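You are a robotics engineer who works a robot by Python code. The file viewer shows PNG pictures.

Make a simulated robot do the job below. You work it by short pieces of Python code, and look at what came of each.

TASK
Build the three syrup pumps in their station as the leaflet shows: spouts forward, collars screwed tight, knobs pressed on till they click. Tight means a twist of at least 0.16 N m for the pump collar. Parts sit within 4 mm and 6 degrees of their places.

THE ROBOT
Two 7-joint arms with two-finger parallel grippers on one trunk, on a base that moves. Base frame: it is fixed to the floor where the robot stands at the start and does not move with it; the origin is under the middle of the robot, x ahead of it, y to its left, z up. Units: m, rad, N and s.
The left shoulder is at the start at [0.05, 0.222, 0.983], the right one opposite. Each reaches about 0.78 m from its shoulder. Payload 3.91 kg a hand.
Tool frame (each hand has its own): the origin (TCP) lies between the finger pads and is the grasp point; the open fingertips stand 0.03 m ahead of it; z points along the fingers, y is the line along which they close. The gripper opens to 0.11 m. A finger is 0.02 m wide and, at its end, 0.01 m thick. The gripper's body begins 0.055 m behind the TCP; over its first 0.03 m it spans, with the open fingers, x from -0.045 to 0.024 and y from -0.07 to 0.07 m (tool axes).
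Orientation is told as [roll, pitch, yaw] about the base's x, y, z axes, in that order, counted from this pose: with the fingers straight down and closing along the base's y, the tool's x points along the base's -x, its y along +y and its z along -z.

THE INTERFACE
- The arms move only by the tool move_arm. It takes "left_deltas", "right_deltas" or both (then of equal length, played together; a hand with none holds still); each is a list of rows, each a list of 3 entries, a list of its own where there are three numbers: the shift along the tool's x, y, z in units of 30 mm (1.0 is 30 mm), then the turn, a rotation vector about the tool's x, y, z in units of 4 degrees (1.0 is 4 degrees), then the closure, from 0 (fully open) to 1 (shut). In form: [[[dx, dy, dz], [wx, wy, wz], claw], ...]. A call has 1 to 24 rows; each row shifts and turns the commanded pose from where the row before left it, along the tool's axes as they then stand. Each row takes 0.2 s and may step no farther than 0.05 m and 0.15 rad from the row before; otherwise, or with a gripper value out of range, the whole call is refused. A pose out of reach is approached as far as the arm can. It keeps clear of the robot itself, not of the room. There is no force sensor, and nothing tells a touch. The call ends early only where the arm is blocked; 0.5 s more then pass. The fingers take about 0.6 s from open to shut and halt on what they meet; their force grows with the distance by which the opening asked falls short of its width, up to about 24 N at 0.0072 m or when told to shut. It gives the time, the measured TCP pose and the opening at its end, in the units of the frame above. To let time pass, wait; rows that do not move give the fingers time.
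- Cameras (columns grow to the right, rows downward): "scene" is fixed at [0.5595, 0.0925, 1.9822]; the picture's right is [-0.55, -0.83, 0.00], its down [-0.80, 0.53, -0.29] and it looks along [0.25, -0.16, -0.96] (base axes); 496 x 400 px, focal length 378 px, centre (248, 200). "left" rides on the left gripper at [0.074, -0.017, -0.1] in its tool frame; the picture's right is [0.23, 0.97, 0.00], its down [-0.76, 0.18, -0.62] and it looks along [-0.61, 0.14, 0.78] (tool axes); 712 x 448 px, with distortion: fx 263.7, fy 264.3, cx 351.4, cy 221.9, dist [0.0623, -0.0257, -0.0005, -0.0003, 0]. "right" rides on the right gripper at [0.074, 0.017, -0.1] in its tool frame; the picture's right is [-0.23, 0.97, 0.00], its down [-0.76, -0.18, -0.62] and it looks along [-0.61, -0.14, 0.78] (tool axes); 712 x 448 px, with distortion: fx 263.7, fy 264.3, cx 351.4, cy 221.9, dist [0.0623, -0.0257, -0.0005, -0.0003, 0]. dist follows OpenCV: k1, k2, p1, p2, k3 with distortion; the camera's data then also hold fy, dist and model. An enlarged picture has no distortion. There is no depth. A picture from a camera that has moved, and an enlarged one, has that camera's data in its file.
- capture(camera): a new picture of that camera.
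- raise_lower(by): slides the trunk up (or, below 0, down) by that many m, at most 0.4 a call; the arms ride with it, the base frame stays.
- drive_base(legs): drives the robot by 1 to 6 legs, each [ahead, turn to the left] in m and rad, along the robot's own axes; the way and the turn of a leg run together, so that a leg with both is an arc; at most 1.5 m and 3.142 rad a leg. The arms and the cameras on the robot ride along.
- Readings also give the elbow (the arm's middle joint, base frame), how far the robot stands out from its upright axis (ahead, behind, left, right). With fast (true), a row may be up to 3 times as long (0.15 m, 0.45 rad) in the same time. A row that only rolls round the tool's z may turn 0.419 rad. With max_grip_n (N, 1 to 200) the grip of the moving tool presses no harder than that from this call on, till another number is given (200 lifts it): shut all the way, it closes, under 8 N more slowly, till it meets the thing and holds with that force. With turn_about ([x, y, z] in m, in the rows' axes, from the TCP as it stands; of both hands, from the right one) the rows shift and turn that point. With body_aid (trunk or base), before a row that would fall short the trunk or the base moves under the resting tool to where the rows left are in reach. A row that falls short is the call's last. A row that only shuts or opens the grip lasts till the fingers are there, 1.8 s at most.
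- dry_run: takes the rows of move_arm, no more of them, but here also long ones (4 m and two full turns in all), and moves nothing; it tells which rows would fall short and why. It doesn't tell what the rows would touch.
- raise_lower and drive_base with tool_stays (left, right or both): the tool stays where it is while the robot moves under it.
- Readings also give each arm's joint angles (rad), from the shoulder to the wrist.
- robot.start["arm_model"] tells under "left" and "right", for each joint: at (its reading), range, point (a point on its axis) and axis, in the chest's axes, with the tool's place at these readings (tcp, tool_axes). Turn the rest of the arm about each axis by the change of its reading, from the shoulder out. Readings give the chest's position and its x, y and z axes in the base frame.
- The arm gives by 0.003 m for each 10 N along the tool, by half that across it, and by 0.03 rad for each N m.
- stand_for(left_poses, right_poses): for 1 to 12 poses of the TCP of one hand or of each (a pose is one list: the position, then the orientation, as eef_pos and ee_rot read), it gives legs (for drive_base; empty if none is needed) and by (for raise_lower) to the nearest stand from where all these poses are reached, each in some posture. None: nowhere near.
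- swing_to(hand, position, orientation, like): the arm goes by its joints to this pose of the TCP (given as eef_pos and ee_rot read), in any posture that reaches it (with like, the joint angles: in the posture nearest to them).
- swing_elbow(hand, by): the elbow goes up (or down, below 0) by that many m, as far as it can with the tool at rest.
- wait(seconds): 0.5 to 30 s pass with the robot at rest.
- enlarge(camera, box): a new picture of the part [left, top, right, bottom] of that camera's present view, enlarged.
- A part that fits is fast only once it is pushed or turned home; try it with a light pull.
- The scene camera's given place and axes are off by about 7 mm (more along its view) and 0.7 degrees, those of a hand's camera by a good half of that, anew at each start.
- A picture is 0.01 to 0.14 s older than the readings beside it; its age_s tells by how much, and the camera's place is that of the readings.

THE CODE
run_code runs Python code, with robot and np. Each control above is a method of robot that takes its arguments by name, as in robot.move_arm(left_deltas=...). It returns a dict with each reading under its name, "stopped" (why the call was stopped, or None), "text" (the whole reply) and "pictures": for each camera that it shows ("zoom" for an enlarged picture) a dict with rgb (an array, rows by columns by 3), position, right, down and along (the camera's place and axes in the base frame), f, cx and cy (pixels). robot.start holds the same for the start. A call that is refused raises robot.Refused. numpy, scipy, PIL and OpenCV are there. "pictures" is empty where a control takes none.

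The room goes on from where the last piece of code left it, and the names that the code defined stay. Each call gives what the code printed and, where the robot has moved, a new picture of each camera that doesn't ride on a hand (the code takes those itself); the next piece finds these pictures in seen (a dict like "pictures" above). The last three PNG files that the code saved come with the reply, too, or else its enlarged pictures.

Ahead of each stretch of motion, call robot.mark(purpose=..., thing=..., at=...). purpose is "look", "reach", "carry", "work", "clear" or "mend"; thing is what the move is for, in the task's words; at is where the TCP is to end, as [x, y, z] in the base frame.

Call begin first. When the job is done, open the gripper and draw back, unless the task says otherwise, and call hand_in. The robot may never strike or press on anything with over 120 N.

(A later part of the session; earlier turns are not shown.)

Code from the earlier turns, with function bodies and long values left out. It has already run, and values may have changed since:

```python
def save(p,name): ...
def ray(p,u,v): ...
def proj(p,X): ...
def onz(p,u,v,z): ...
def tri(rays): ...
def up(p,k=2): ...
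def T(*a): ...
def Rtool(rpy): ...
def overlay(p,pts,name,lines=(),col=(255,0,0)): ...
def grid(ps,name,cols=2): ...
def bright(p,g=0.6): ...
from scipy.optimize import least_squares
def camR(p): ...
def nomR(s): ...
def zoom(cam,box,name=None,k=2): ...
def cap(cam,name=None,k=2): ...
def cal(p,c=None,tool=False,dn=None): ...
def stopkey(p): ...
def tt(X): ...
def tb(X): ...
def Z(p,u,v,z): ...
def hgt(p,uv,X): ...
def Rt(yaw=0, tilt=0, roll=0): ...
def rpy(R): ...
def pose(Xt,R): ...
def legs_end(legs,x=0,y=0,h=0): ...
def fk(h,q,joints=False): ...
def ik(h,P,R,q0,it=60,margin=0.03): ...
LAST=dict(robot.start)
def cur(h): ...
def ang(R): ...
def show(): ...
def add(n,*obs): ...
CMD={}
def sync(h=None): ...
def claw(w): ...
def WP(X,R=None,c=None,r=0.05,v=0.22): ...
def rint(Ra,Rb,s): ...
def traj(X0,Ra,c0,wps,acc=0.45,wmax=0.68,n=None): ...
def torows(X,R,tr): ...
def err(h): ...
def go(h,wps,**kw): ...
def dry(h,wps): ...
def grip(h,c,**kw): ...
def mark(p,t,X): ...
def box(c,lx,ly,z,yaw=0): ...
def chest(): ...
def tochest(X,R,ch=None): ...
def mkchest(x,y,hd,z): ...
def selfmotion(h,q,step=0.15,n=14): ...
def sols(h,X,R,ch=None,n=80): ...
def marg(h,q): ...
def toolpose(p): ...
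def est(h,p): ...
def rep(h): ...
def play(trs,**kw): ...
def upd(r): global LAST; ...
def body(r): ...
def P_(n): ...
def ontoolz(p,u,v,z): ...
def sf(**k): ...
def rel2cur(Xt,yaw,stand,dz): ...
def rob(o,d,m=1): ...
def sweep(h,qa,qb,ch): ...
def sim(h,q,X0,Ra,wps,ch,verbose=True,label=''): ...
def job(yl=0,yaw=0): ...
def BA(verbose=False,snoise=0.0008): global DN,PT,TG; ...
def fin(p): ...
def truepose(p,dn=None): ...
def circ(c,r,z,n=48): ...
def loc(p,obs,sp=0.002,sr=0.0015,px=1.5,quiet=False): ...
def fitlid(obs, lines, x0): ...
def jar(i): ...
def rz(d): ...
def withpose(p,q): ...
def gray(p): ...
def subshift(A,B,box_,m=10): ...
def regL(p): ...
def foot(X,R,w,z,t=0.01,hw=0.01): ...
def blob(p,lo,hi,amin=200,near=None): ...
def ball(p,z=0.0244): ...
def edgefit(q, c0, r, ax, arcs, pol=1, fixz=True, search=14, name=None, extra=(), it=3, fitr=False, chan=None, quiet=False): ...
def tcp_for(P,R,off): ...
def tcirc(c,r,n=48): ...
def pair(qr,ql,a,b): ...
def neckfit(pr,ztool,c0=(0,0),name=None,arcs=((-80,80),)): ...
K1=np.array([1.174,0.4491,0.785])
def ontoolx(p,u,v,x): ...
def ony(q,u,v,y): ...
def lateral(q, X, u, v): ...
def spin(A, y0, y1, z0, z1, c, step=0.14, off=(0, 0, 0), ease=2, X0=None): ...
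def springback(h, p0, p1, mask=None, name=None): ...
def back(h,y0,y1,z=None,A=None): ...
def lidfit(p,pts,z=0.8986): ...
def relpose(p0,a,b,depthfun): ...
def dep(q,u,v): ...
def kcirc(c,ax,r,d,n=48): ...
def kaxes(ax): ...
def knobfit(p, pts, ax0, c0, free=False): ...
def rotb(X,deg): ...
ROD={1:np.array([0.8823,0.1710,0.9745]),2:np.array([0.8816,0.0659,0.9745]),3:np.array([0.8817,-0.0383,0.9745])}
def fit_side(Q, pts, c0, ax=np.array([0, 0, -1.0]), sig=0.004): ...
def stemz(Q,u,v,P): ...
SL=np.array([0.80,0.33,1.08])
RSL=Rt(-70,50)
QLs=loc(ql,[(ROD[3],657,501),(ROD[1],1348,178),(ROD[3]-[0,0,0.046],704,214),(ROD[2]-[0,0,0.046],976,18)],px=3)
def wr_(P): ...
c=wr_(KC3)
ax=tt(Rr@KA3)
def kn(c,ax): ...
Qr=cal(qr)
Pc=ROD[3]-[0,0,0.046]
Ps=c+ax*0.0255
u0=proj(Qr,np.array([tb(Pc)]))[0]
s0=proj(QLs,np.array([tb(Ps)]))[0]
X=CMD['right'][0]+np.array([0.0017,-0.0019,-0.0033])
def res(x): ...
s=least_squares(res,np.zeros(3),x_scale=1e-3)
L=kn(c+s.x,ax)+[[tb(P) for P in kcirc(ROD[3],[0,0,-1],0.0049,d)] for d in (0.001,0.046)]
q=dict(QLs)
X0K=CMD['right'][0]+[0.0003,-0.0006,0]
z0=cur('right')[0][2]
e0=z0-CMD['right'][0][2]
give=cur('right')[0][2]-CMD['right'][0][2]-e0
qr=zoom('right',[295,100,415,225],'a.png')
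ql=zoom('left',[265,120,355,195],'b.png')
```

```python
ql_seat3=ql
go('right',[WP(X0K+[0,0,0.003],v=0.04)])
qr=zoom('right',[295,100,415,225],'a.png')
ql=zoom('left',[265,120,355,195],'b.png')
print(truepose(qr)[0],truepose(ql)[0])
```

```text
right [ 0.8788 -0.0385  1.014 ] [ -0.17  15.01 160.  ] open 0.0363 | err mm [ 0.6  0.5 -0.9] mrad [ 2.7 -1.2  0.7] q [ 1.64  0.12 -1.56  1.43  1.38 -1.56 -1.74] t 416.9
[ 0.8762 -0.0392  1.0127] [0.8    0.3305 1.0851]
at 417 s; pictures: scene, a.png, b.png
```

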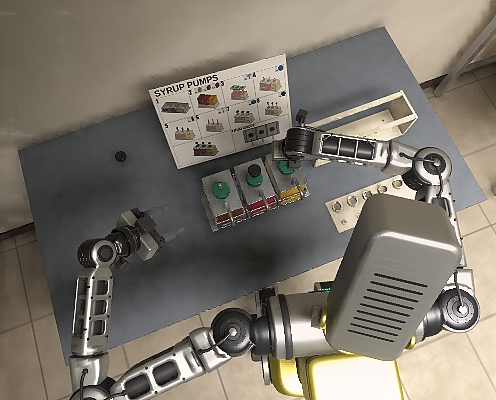

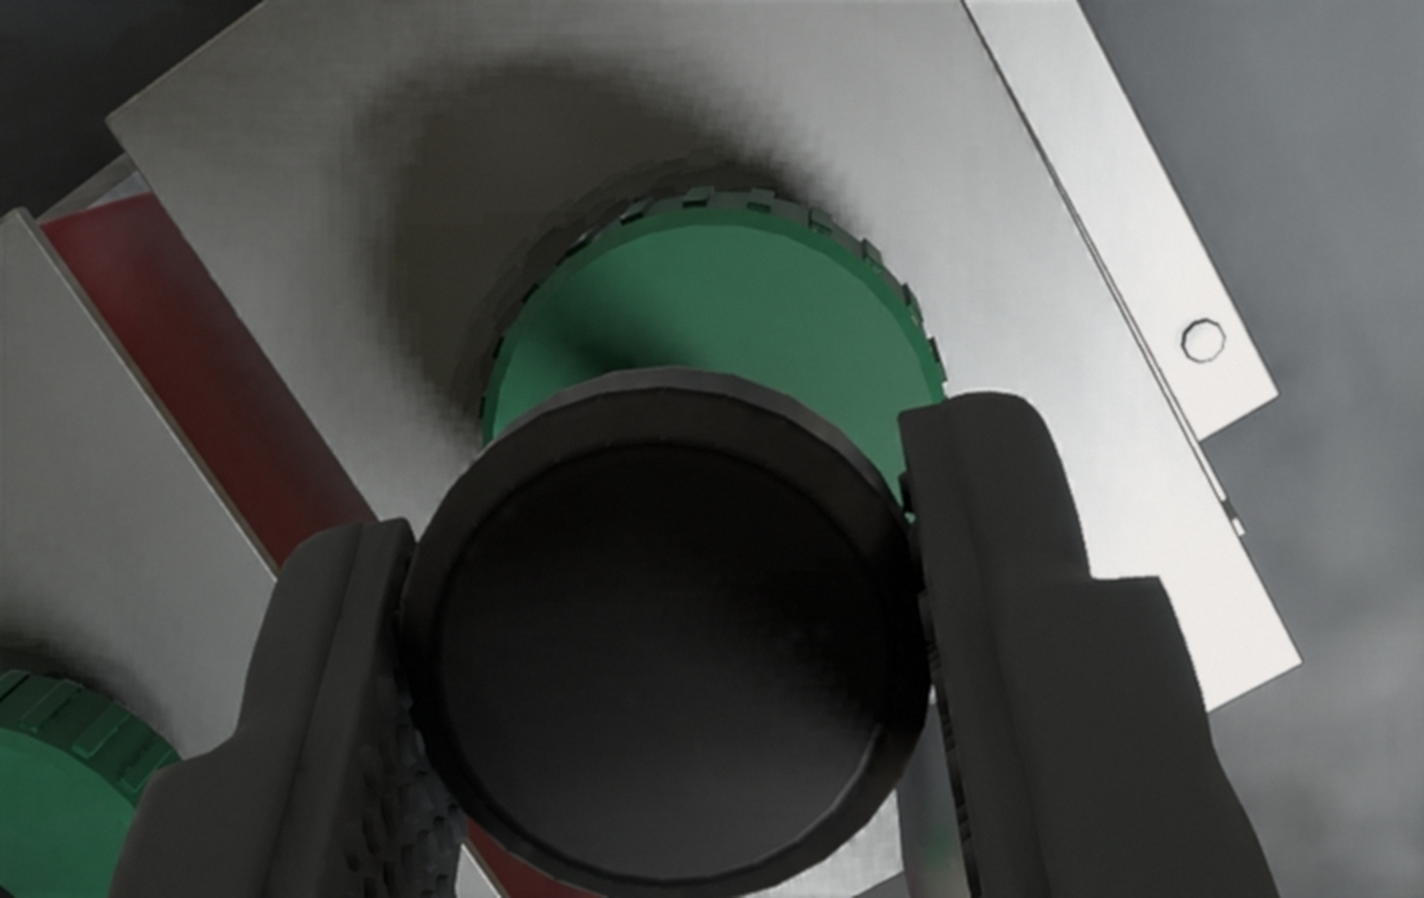

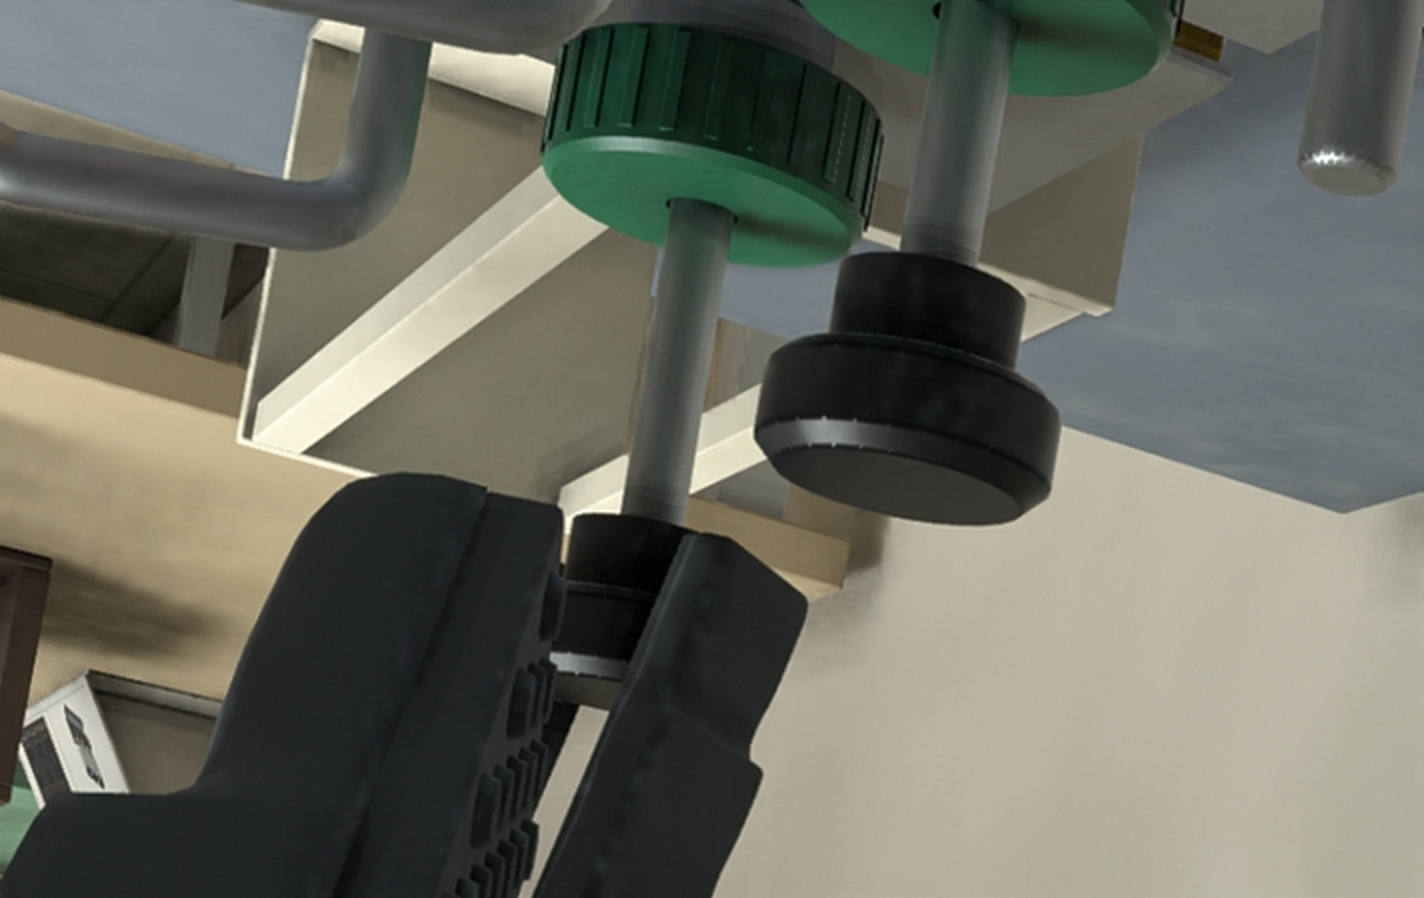

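```python
go('right',[WP(X0K+[0.0003,0.0005,-0.0155],v=0.04)])
ql=zoom('left',[265,120,355,195],'b.png')
print({k:v for k,v in LAST.items() if 'out' in k or 'ahead' in k})
qL=np.array(LAST['left_joint angles'])
for cz,hd in ((1.161,-14.9),(1.08,-14.9),(1.04,-14.9),(1.00,-14.9),(1.161,-35),(1.08,-35)):
  ch=mkchest(0.3976,0.0583,hd,cz)
  for tilt in (20,25,30,35,40,45):
    R=Rt(17,tilt); X=tcp_for([K1[0],K1[1],0.7775],R,[0,0,0.021])
    P,Rr=tochest(X,R,ch); q,ok=ik('left',P,Rr,np.array([1.1,0.9,-1.35,0.8,1.05,-0.68,0.65]),margin=0.0)
    print(cz,hd,tilt,ok,np.round(q,2))
```

```text
right [ 0.8774 -0.0385  0.998 ] [ -0.06  15.24 160.  ] open 0.0363 | err mm [-1.1 -0.   1.6] mrad [-0.5 -4.3  0.2] q [ 1.62  0.12 -1.58  1.44  1.36 -1.53 -1.74] t 417.8
{"right joints allow a turn about the tool's z of": [5.061, -1.222], 'stands out': [0.554, 0.293, 0.561, 0.293]}
1.161 -14.9 20 False [ 1.17  0.52 -1.48  0.03  1.68 -0.92  0.04]
1.161 -14.9 25 False [ 1.15  0.52 -1.54  0.03  1.76 -0.81  0.04]
1.161 -14.9 30 False [ 1.13  0.52 -1.61  0.03  1.84 -0.71  0.04]
1.161 -14.9 35 False [ 1.12  0.52 -1.68  0.03  1.92 -0.6   0.04]
1.161 -14.9 40 False [ 1.11  0.54 -1.78  0.08  1.96 -0.48  0.09]
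1.161 -14.9 45 False [ 1.09  0.5  -1.61  0.03  1.76 -0.37  0.1 ]
1.08 -14.9 20 False [ 1.34  0.57 -1.51  0.1   1.6  -1.03  0.08]
1.08 -14.9 25 False [ 1.33  0.56 -1.56  0.08  1.66 -0.93  0.08]
1.08 -14.9 30 False [ 1.32  0.55 -1.62  0.06  1.72 -0.84  0.07]
1.08 -14.9 35 False [ 1.29  0.6  -1.29  0.18  1.31 -0.75  0.17]
1.08 -14.9 40 True [ 1.22  0.74 -1.3   0.47  1.15 -0.69  0.42]
1.08 -14.9 45 True [ 1.17  0.81 -1.33  0.64  1.01 -0.62  0.64]
1.04 -14.9 20 False [ 1.4   0.74 -1.46  0.43  1.42 -1.12  0.27]
1.04 -14.9 25 False [ 1.4   0.74 -1.53  0.43  1.46 -1.01  0.29]
1.04 -14.9 30 False [ 1.39  0.72 -1.53  0.4   1.45 -0.91  0.29]
1.04 -14.9 35 True [ 1.34  0.7  -1.3   0.37  1.23 -0.85  0.29]
1.04 -14.9 40 True [ 1.28  0.81 -1.31  0.61  1.11 -0.79  0.49]
1.04 -14.9 45 True [ 1.24  0.88 -1.33  0.75  0.99 -0.71  0.65]
1.0 -14.9 20 False [ 1.47  0.74 -1.42  0.43  1.36 -1.21  0.26]
1.0 -14.9 25 False [ 1.47  0.74 -1.47  0.43  1.39 -1.1   0.28]
1.0 -14.9 30 False [ 1.46  0.66 -1.36  0.26  1.32 -1.    0.19]
1.0 -14.9 35 True [ 1.4   0.76 -1.3   0.48  1.19 -0.94  0.33]
1.0 -14.9 40 True [ 1.35  0.86 -1.31  0.69  1.09 -0.88  0.5 ]
1.0 -14.9 45 True [ 1.31  0.92 -1.32  0.82  0.99 -0.8   0.64]
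1.161 -35 20 False [ 0.79  1.13 -0.93  0.5   1.42 -0.92  0.22]
1.161 -35 25 False [ 0.98  0.93 -1.1   0.04  1.61 -0.81 -0.09]
1.161 -35 30 True [ 0.88  1.08 -1.25  0.37  1.66 -0.66  0.16]
1.161 -35 35 True [ 0.82  1.18 -1.32  0.58  1.56 -0.52  0.4 ]
1.161 -35 40 True [ 0.8   1.23 -1.39  0.71  1.37 -0.4   0.67]
1.161 -35 45 True [ 0.78  1.26 -1.44  0.79  1.04 -0.31  1.05]
1.08 -35 20 False [ 1.2   1.04 -1.22  0.16  1.51 -1.04 -0.  ]
1.08 -35 25 True [ 1.08  1.23 -1.25  0.55  1.51 -0.93  0.24]
1.08 -35 30 True [ 1.01  1.32 -1.29  0.74  1.47 -0.8   0.4 ]
1.08 -35 35 True [ 0.97  1.38 -1.32  0.87  1.39 -0.68  0.55]
1.08 -35 40 True [ 0.94  1.43 -1.36  0.97  1.25 -0.58  0.74]
1.08 -35 45 True [ 0.9   1.45 -1.38  1.05  1.05 -0.49  0.98]
at 418 s; pictures: scene, b.png
```

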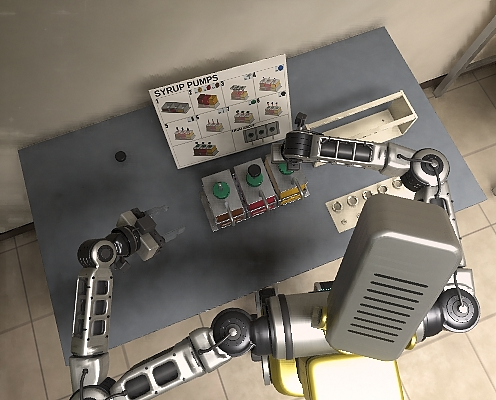

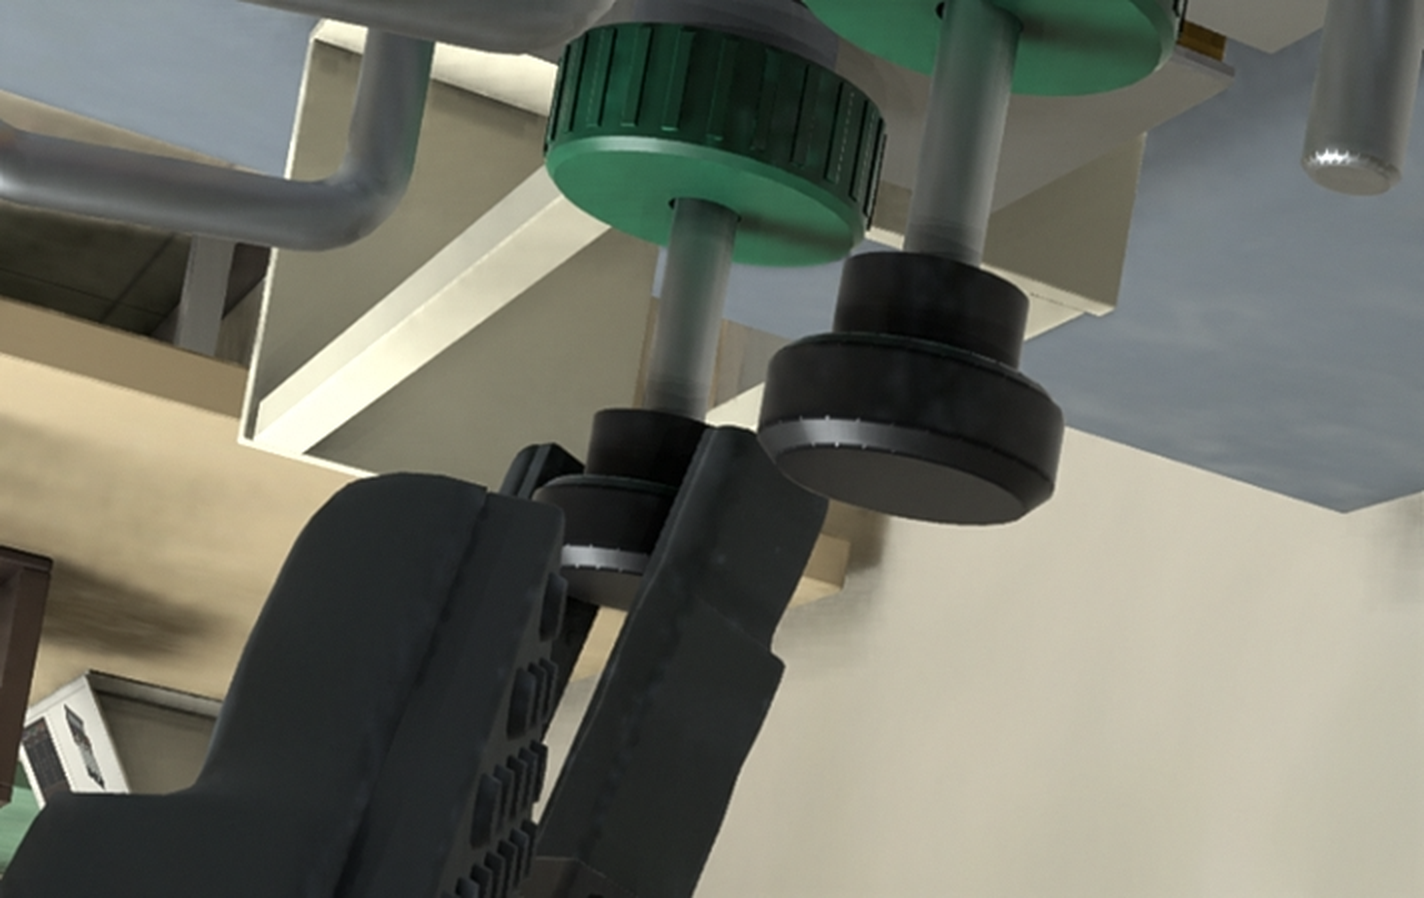

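```python
qL=np.array(LAST['left_joint angles']); qR=np.array(LAST['right_joint angles'])
XR=CMD['right'][0]+[0,0,0.002]
PR=np.array([0.76,-0.19,1.08]); RPR=Rt(65,55)
wr=[WP(XR+[0,0,0.05],None,r=0.025),WP([0.84,-0.10,1.08],Rt(120,5),r=0.06),WP(PR,RPR)]
qR2=sim('right',qR,XR,CMD['right'][1],wr,None,label='R')
for cz in (1.12,1.08,1.05,1.02):
    P,Rr=tochest(PR,RPR,mkchest(0.3976,0.0583,-14.9,cz)); qR2,ok=ik('right',P,Rr,qR2,margin=0); print(cz,ok,np.round(qR2,2),marg('right',qR2).min())
ch=mkchest(0.3976,0.0583,-14.9,1.02)
RK=Rt(17,40); XG=tcp_for([K1[0],K1[1],0.7775],RK,[0,0,0.021]); print(XG)
w=[WP([0.98,0.41,0.90],Rt(-10,42),r=0.08),WP(XG-tt(RK[:,2])*0.045+[0,0,0.005],RK,r=0.03),WP(XG,RK)]
q=sim('left',qL,SL-[0,0,0.14],RSL,w,ch,label='K1')
for yaw in (-35,-50,-65):
    R1=Rt(yaw,40); X1=tcp_for(ROD[1]+[0,0,0.0255-0.0075+0.006],R1,[0,0,0.021])
    w=[WP(XG+[-0.02,0,0.06],None,r=0.04),WP([0.95,0.33,1.04],Rt((17+2*yaw)/3,40),r=0.08),WP(X1+[0,0,0.03],R1,r=0.02),WP(X1,R1),WP(X1-[0,0,0.03],R1)]
    print(yaw); sim('left',q,XG,RK,w,ch,label='B1')
```

```text
R [ 0.879 -0.038  1.048] [ 1.7   0.11 -1.51  1.41  1.43 -1.61 -1.77] ok margin 0.40 j6 dq 0.04
R [ 0.84 -0.1   1.08] [ 1.68  0.3  -1.38  1.39  1.72 -1.78 -1.23] ok margin 0.23 j6 dq 0.09
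R [ 0.76 -0.19  1.08] [ 1.2   1.16 -1.04  2.02  2.08 -1.01 -0.69] ok margin 0.24 j6 dq 0.10
1.12 True [ 1.3   1.14 -1.    1.99  2.12 -1.09 -0.61] 0.5224707843418381
1.08 True [ 1.39  1.1  -0.97  1.95  2.15 -1.18 -0.54] 0.5653055667646993
1.05 True [ 1.46  1.07 -0.95  1.9   2.17 -1.24 -0.49] 0.6096037385541693
1.02 True [ 1.54  1.03 -0.93  1.85  2.18 -1.3  -0.45] 0.6640513456546921
[1.1611 0.4452 0.7936]
K1 [0.98 0.41 0.9 ] [ 1.28  1.6  -1.21  1.82  1.35 -0.93  0.38] ok margin 0.42 j4 dq 0.20
K1 [1.133 0.437 0.833] [ 1.31  1.   -1.25  0.99  1.   -0.99  0.65] ok margin 0.74 j4 dq 0.22
K1 [1.161 0.445 0.794] [ 1.29  0.83 -1.24  0.66  1.06 -0.85  0.48] ok margin 0.62 j4 dq 0.16
-35
B1 [1.141 0.445 0.854] [ 1.36  0.98 -1.24  0.92  1.03 -1.01  0.57] ok margin 0.68 j4 dq 0.10
B1 [0.95 0.33 1.04] [ 1.61  1.39 -1.03  1.85  1.46 -1.48  0.39] ok margin 0.53 j6 dq 0.18
B1 [0.871 0.179 1.045] [ 1.66  1.17 -1.01  2.13  1.54 -1.53  0.62] ok margin 0.38 j4 dq 0.08
B1 [0.871 0.179 1.015] [ 1.59  1.22 -1.04  2.19  1.49 -1.45  0.63] ok margin 0.32 j4 dq 0.04
B1 [0.871 0.179 0.985] [ 1.52  1.26 -1.08  2.24  1.43 -1.37  0.65] ok margin 0.27 j4 dq 0.04
-50
B1 [1.141 0.445 0.854] [ 1.36  0.98 -1.24  0.92  1.03 -1.01  0.57] ok margin 0.68 j4 dq 0.10
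B1 [0.95 0.33 1.04] [ 1.59  1.41 -1.02  1.79  1.58 -1.44  0.17] ok margin 0.57 j6 dq 0.18
B1 [0.874 0.181 1.045] [ 1.62  1.22 -0.99  2.05  1.71 -1.44  0.27] ok margin 0.46 j4 dq 0.07
B1 [0.874 0.181 1.015] [ 1.55  1.27 -1.02  2.11  1.67 -1.35  0.27] ok margin 0.41 j4 dq 0.04
B1 [0.874 0.181 0.985] [ 1.49  1.31 -1.06  2.16  1.62 -1.27  0.26] ok margin 0.36 j4 dq 0.04
-65
B1 [1.141 0.445 0.854] [ 1.36  0.98 -1.24  0.92  1.03 -1.01  0.57] ok margin 0.68 j4 dq 0.10
B1 [0.95 0.33 1.04] [ 1.57  1.41 -1.    1.72  1.7  -1.43 -0.05] ok margin 0.57 j6 dq 0.17
B1 [0.877 0.183 1.045] [ 1.59  1.22 -0.98  1.93  1.87 -1.43 -0.07] ok margin 0.57 j6 dq 0.06
B1 [0.877 0.183 1.015] [ 1.52  1.26 -1.01  1.99  1.85 -1.35 -0.09] ok margin 0.52 j4 dq 0.04
B1 [0.877 0.183 0.985] [ 1.45  1.31 -1.04  2.03  1.82 -1.26 -0.12] ok margin 0.48 j4 dq 0.04
at 418 s; pictures: none, as the robot has not moved
```

```python
mark('clear','knob 1',PR)
play({'right':[dict(X=XR,R=CMD['right'][1],c=claw(0.058))]*2})
go('right',wr)
mark('reach','knob 3',XG)
r=robot.raise_lower(by=-0.14,tool_stays='right'); print(r['stopped']); body(r); show(); print(CMD)
```

```text
right [ 0.8774 -0.0388  0.9965] [ -0.06  15.24 160.  ] open 0.0585 | err mm [-1.2 -0.3 -1.9] mrad [-0.5 -4.3  0.2] q [ 1.62  0.12 -1.58  1.44  1.35 -1.53 -1.73] t 418.3
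right [ 0.7592 -0.1909  1.0804] [ -0.23 -55.    65.34] open 0.0585 | err mm [-0.8 -0.9  0.4] mrad [-0.9 -2.1  2.7] q [ 1.22  1.17 -1.08  2.02  2.09 -0.99 -0.7 ] t 422.3
None
left [0.7995 0.3317 0.9442] [  0.29 -50.02 -70.05] open 0.0584 q [ 1.49  1.99 -1.37  2.1   2.35 -1.1  -0.98] elbow [0.4774 0.5555 1.037 ]
right [ 0.7595 -0.1907  1.0807] [ -0.23 -54.95  65.29] open 0.0585 q [ 1.55  1.04 -0.96  1.86  2.19 -1.28 -0.46] elbow [ 0.4827 -0.4544  1.0327]
t 425.0 base [0.3976 0.0583] -14.9 chest z 1.0251
left [0.7995 0.3317 0.9442] [  0.29 -50.02 -70.05] open 0.0584 q [ 1.49  1.99 -1.37  2.1   2.35 -1.1  -0.98] elbow [0.4774 0.5555 1.037 ]
right [ 0.7595 -0.1907  1.0807] [ -0.23 -54.95  65.29] open 0.0585 q [ 1.55  1.04 -0.96  1.86  2.19 -1.28 -0.46] elbow [ 0.4827 -0.4544  1.0327]
t 425.0 base [0.3976 0.0583] -14.9 chest z 1.0251
{'left': (array([0.7995, 0.3317, 0.9442]), array([[-0.0883,  0.99  ,  0.1102],
       [ 0.6364,  0.1412, -0.7583],
       [-0.7663,  0.0032, -0.6425]])), 'right': (array([ 0.7595, -0.1907,  1.0807]), array([[-0.3438, -0.7991,  0.4933],
       [-0.4601,  0.6013,  0.6533],
       [-0.8186, -0.0023, -0.5743]]))}
at 425 s; pictures: scene
```

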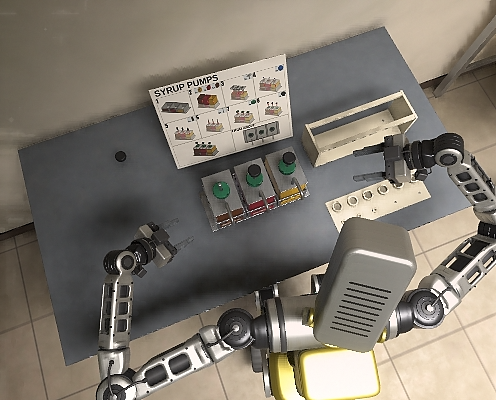

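```python
XP=XG-tt(RK[:,2])*0.04+[0,0,0.004]
w=[WP([0.98,0.41,0.90],Rt(-5,42),r=0.08),WP(XP,RK)]
print(dry('left',w))
go('left',w)
ql=zoom('left',[280,100,420,225],'a.png')
print(truepose(ql)[0])
c=np.array([K1[0],K1[1],0.785])
overlay(cal(ql),[],'b.png',kn(c,[0,0,-1]))
```

```text
14 rows: every row is in reach
None
left [1.1355 0.4379 0.828 ] [ -0.06 -40.05  16.93] open 0.0584 | err mm [-1.   0.2 -0.2] mrad [-0.5 -1.1 -1.9] q [ 1.29  0.99 -1.23  0.97  1.   -0.97  0.63] t 428.3
[1.1353 0.4371 0.8291]
at 428 s; pictures: scene, a.png, b.png
```

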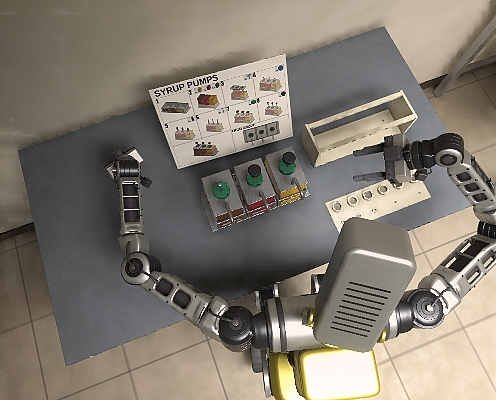

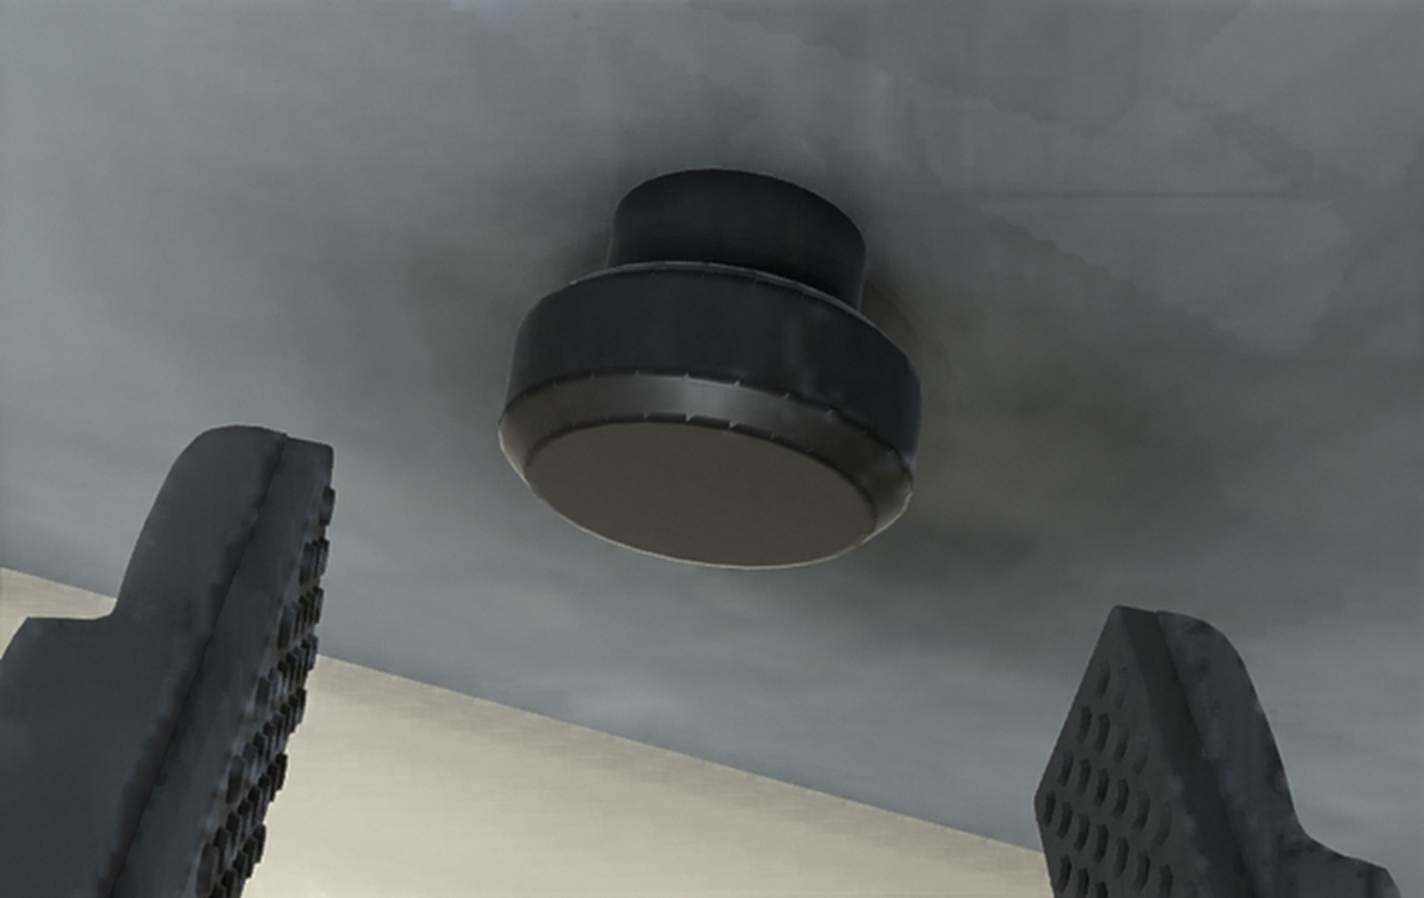

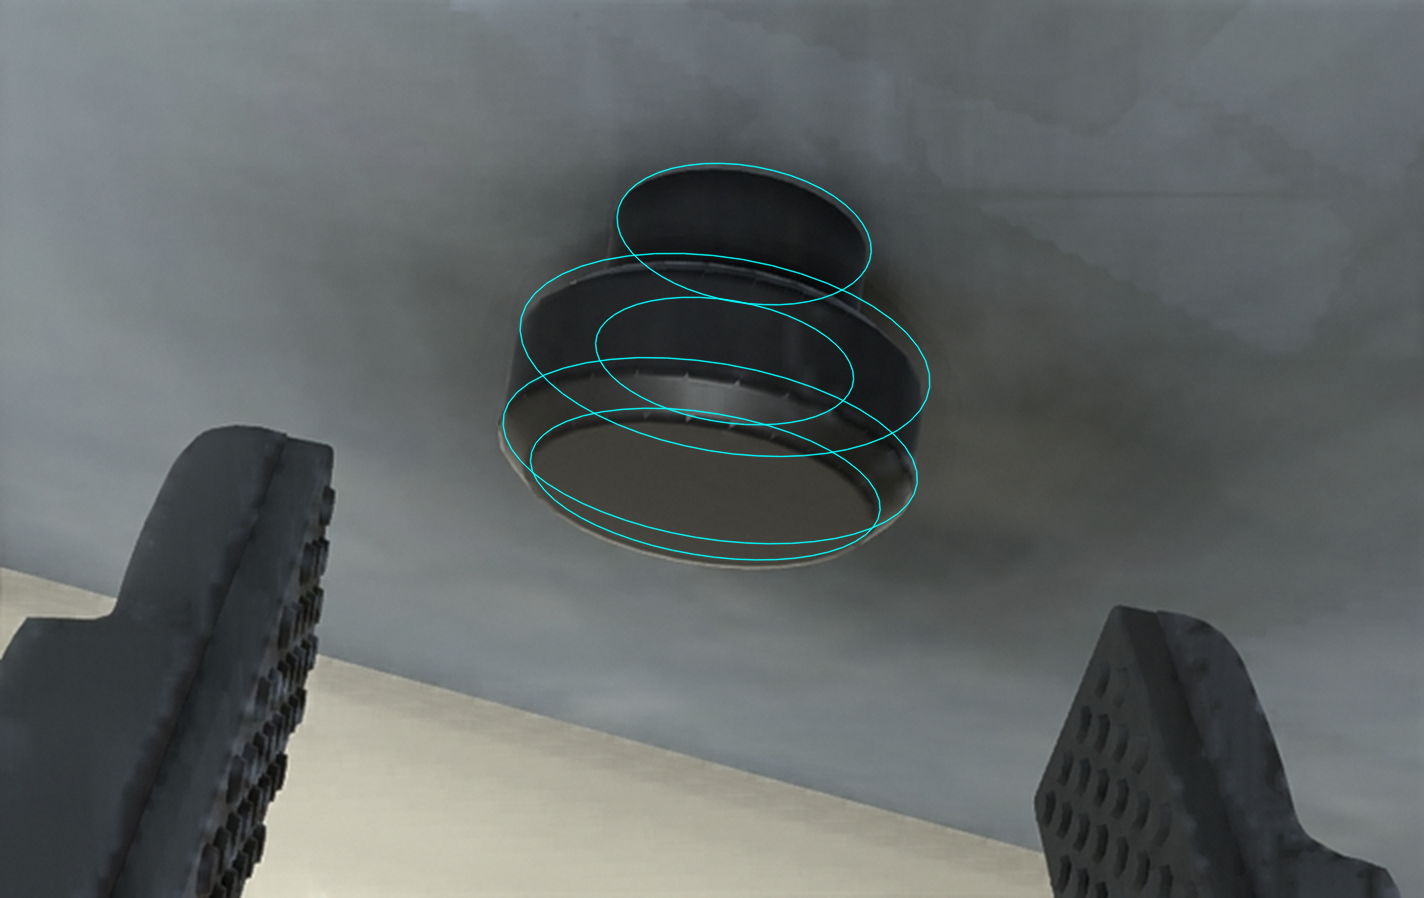

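```python
d=lateral(cal(ql),c,*(proj(cal(ql),np.array([tb(c)]))[0]+[-4,11]))/1000; print(d*1000)
go('left',[WP(XG+d+[0.0005,0.0003,-0.0005],RK,v=0.08)])
ql=zoom('left',[295,135,405,240],'a.png')
Xl,Rl=truepose(ql); print(Xl)
KA1=np.array([np.sin(np.radians(40)),0,np.cos(np.radians(40))]); print(tt(Rl@KA1))
KC1=np.array([0,0,0.021])-KA1*0.0075
def knt(c,ax): return [kcirc(c,ax,r,d) for r,d in [(0.016,0),(0.019,0.003),(0.019,0.0125),(0.012,0.0255)]]
overlay(cal(ql,tool=True),[],'b.png',knt(KC1,KA1))
```

```text
[ 0.4483 -0.0344  0.9464]
left [1.1607 0.4467 0.7937] [ -0.11 -39.82  16.87] open 0.0584 | err mm [-1.4  1.3 -0.3] mrad [-2.4  2.5 -3.5] q [ 1.27  0.83 -1.21  0.64  1.05 -0.84  0.46] t 429.8
[1.1621 0.4452 0.7939]
[ 0.0002 -0.0037 -1.    ]
at 430 s; pictures: scene, a.png, b.png
```

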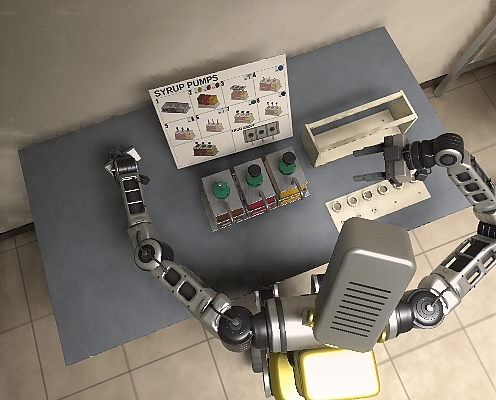

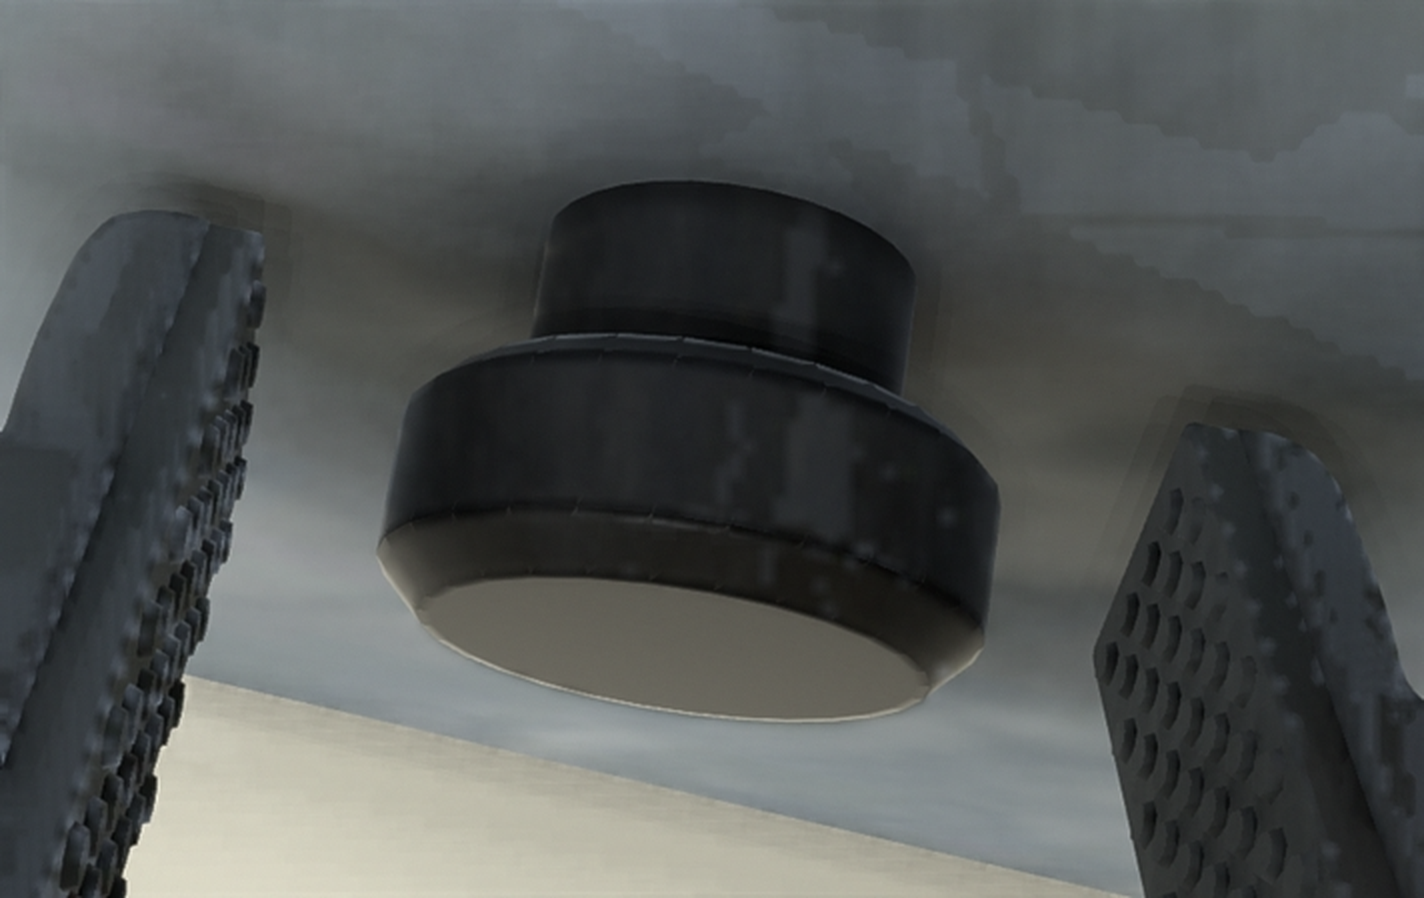

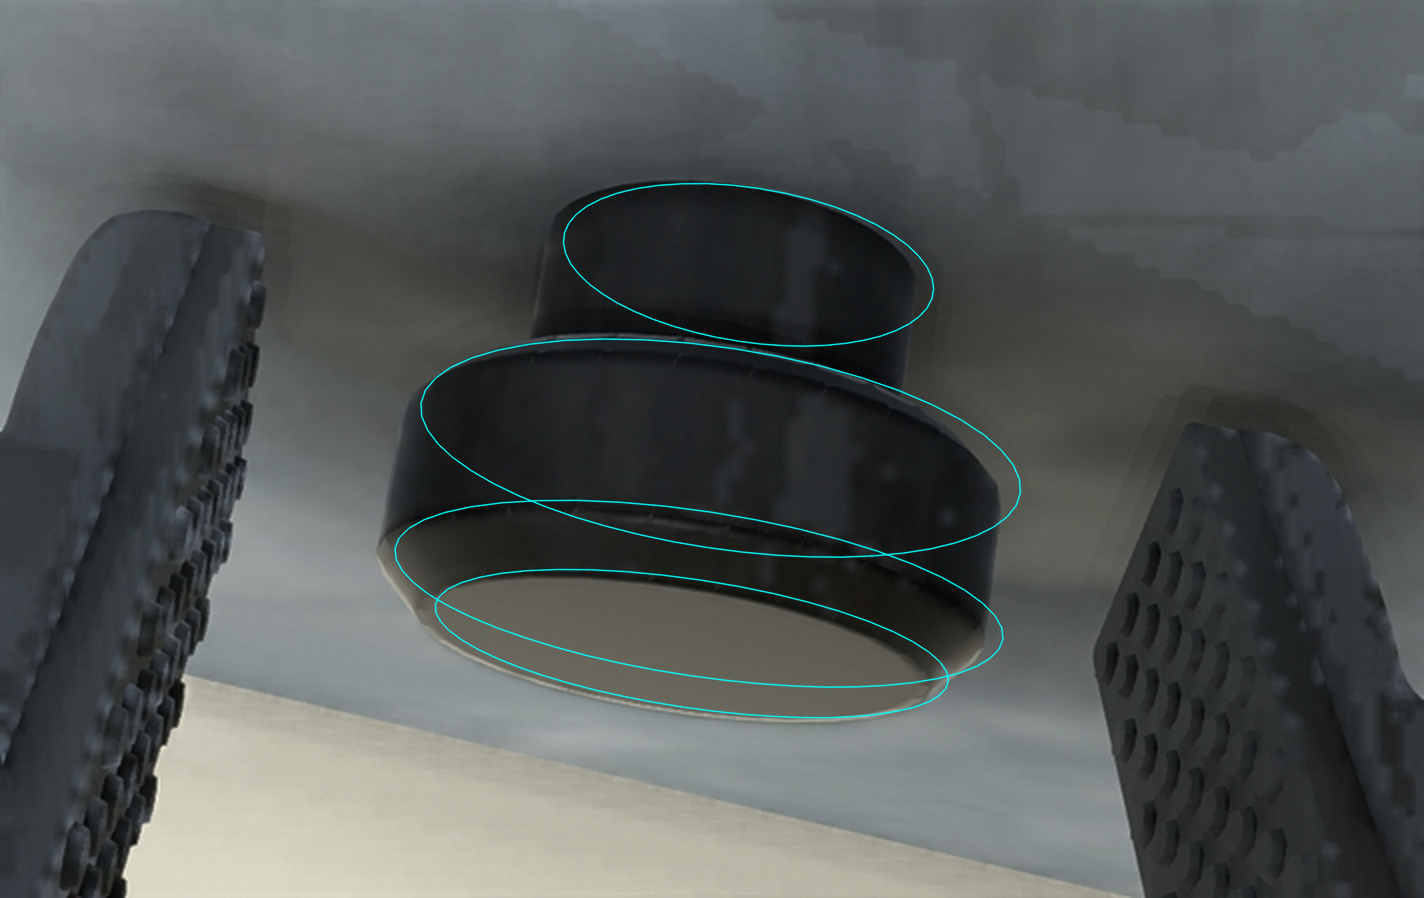

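```python
grip('left',1.0,max_grip_n=22)
KPIC1=zoom('left',[295,135,405,240],'a.png')
overlay(cal(KPIC1,tool=True),[],'b.png',knt(KC1,KA1))
```

```text
left [1.1612 0.4463 0.7945] [ -0.23 -39.99  16.99] open 0.0362 | err mm [-0.9  0.9  0.5] mrad [-3.  -0.8 -2.8] q [ 1.27  0.83 -1.21  0.65  1.05 -0.84  0.47] t 430.8
at 431 s; pictures: scene, a.png, b.png
```

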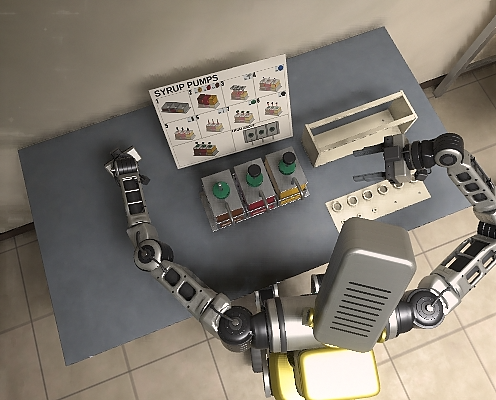

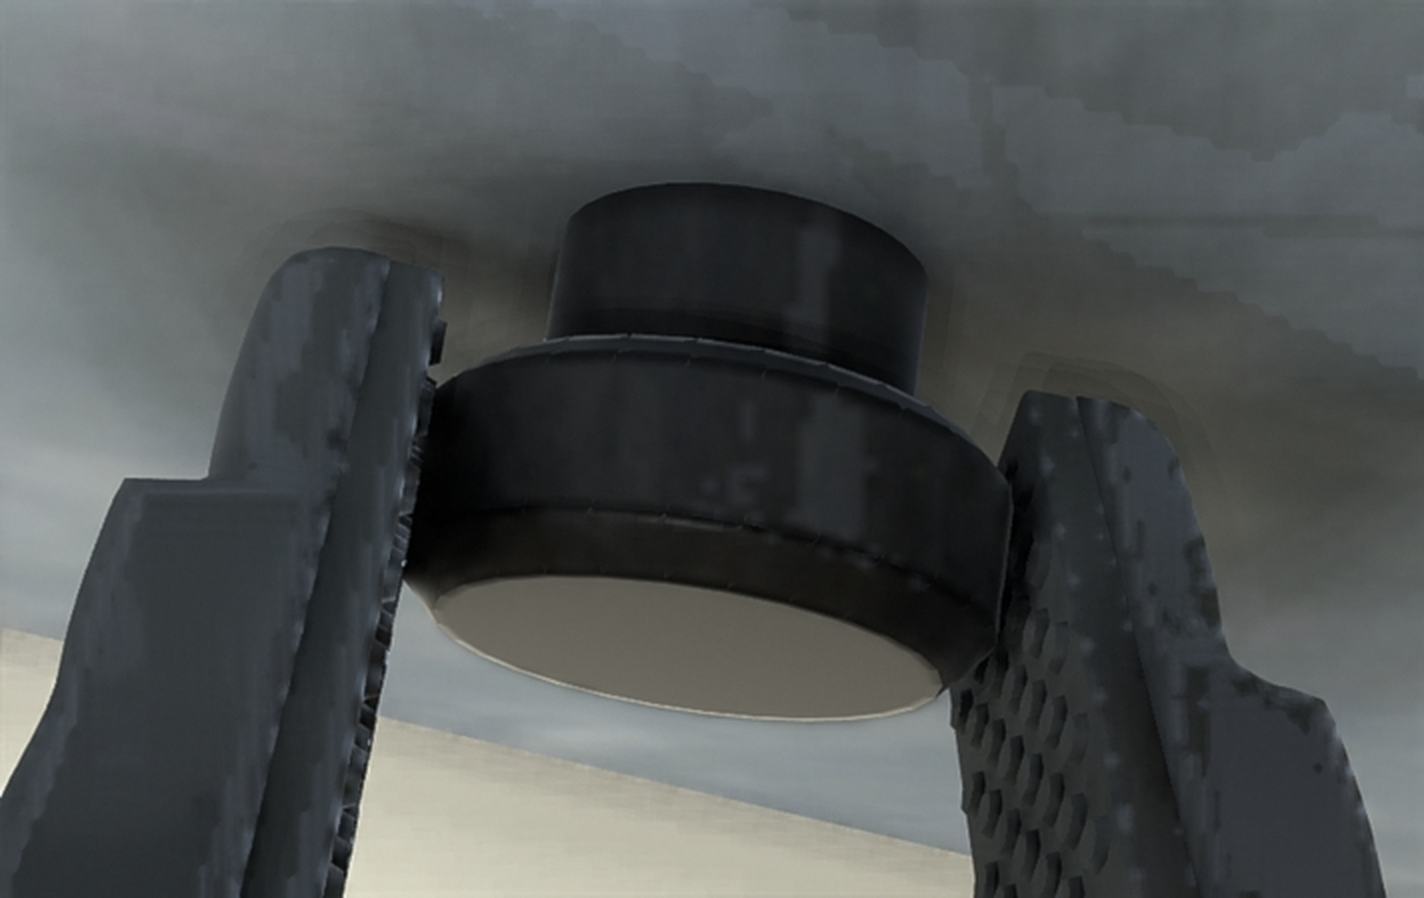

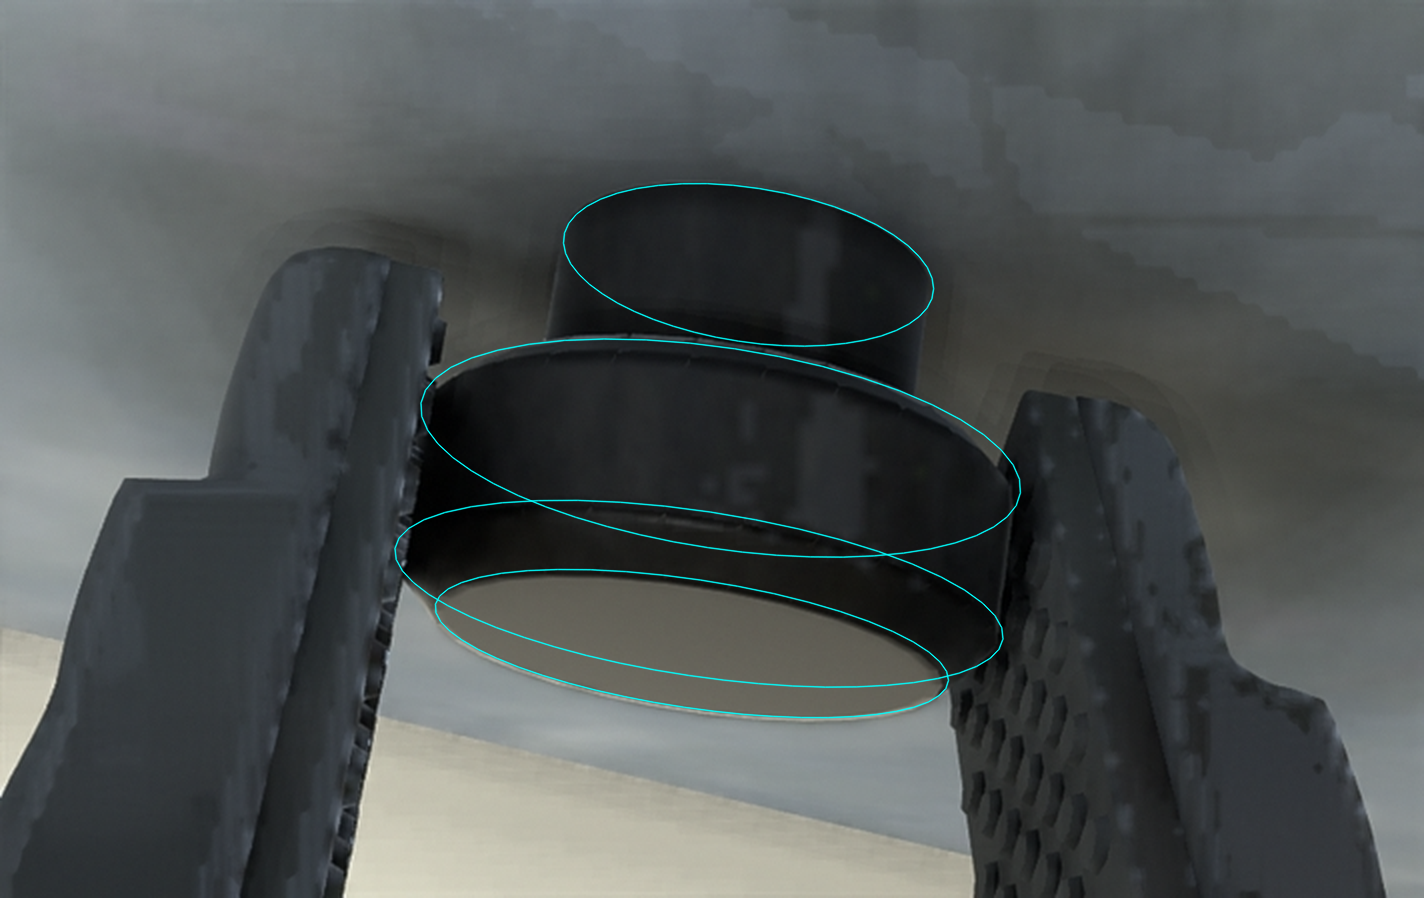

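```python
R1=Rt(-50,40); XK1=tcp_for(ROD[1]+[0,0,0.0255],R1,KC1)
mark('carry','knob 3',XK1)
X=XK1+[0,0,0.005]
w=[WP(XG+[-0.015,0,0.06],None,r=0.04),WP([0.95,0.33,1.04],Rt(-28,40),r=0.08),WP(X+[0,0,0.028],R1,r=0.02),WP(X,R1,v=0.06)]
go('left',w)
ql=zoom('left',[285,90,415,225],'a.png')
Pr=cap('right'); u=proj(cal(Pr),np.array([tb(ROD[1])]))[0]/2; print(u)
BOXR=[int(u[0])-50,int(u[1])-38,int(u[0])+40,int(u[1])+28]
qr=zoom('right',BOXR,'b.png')
print(truepose(ql)[0])
```

```text
left [0.8725 0.1793 1.0144] [ -0.17 -40.11 -49.94] open 0.0362 | err mm [-1.1 -2.   0.8] mrad [-2.9  0.6 -0.8] q [ 1.4   1.26 -0.88  2.12  1.63 -1.37  0.27] t 434.3
[388.6142 142.4502]
[0.8724 0.1807 1.0141]
at 434 s; pictures: scene, a.png, b.png
```

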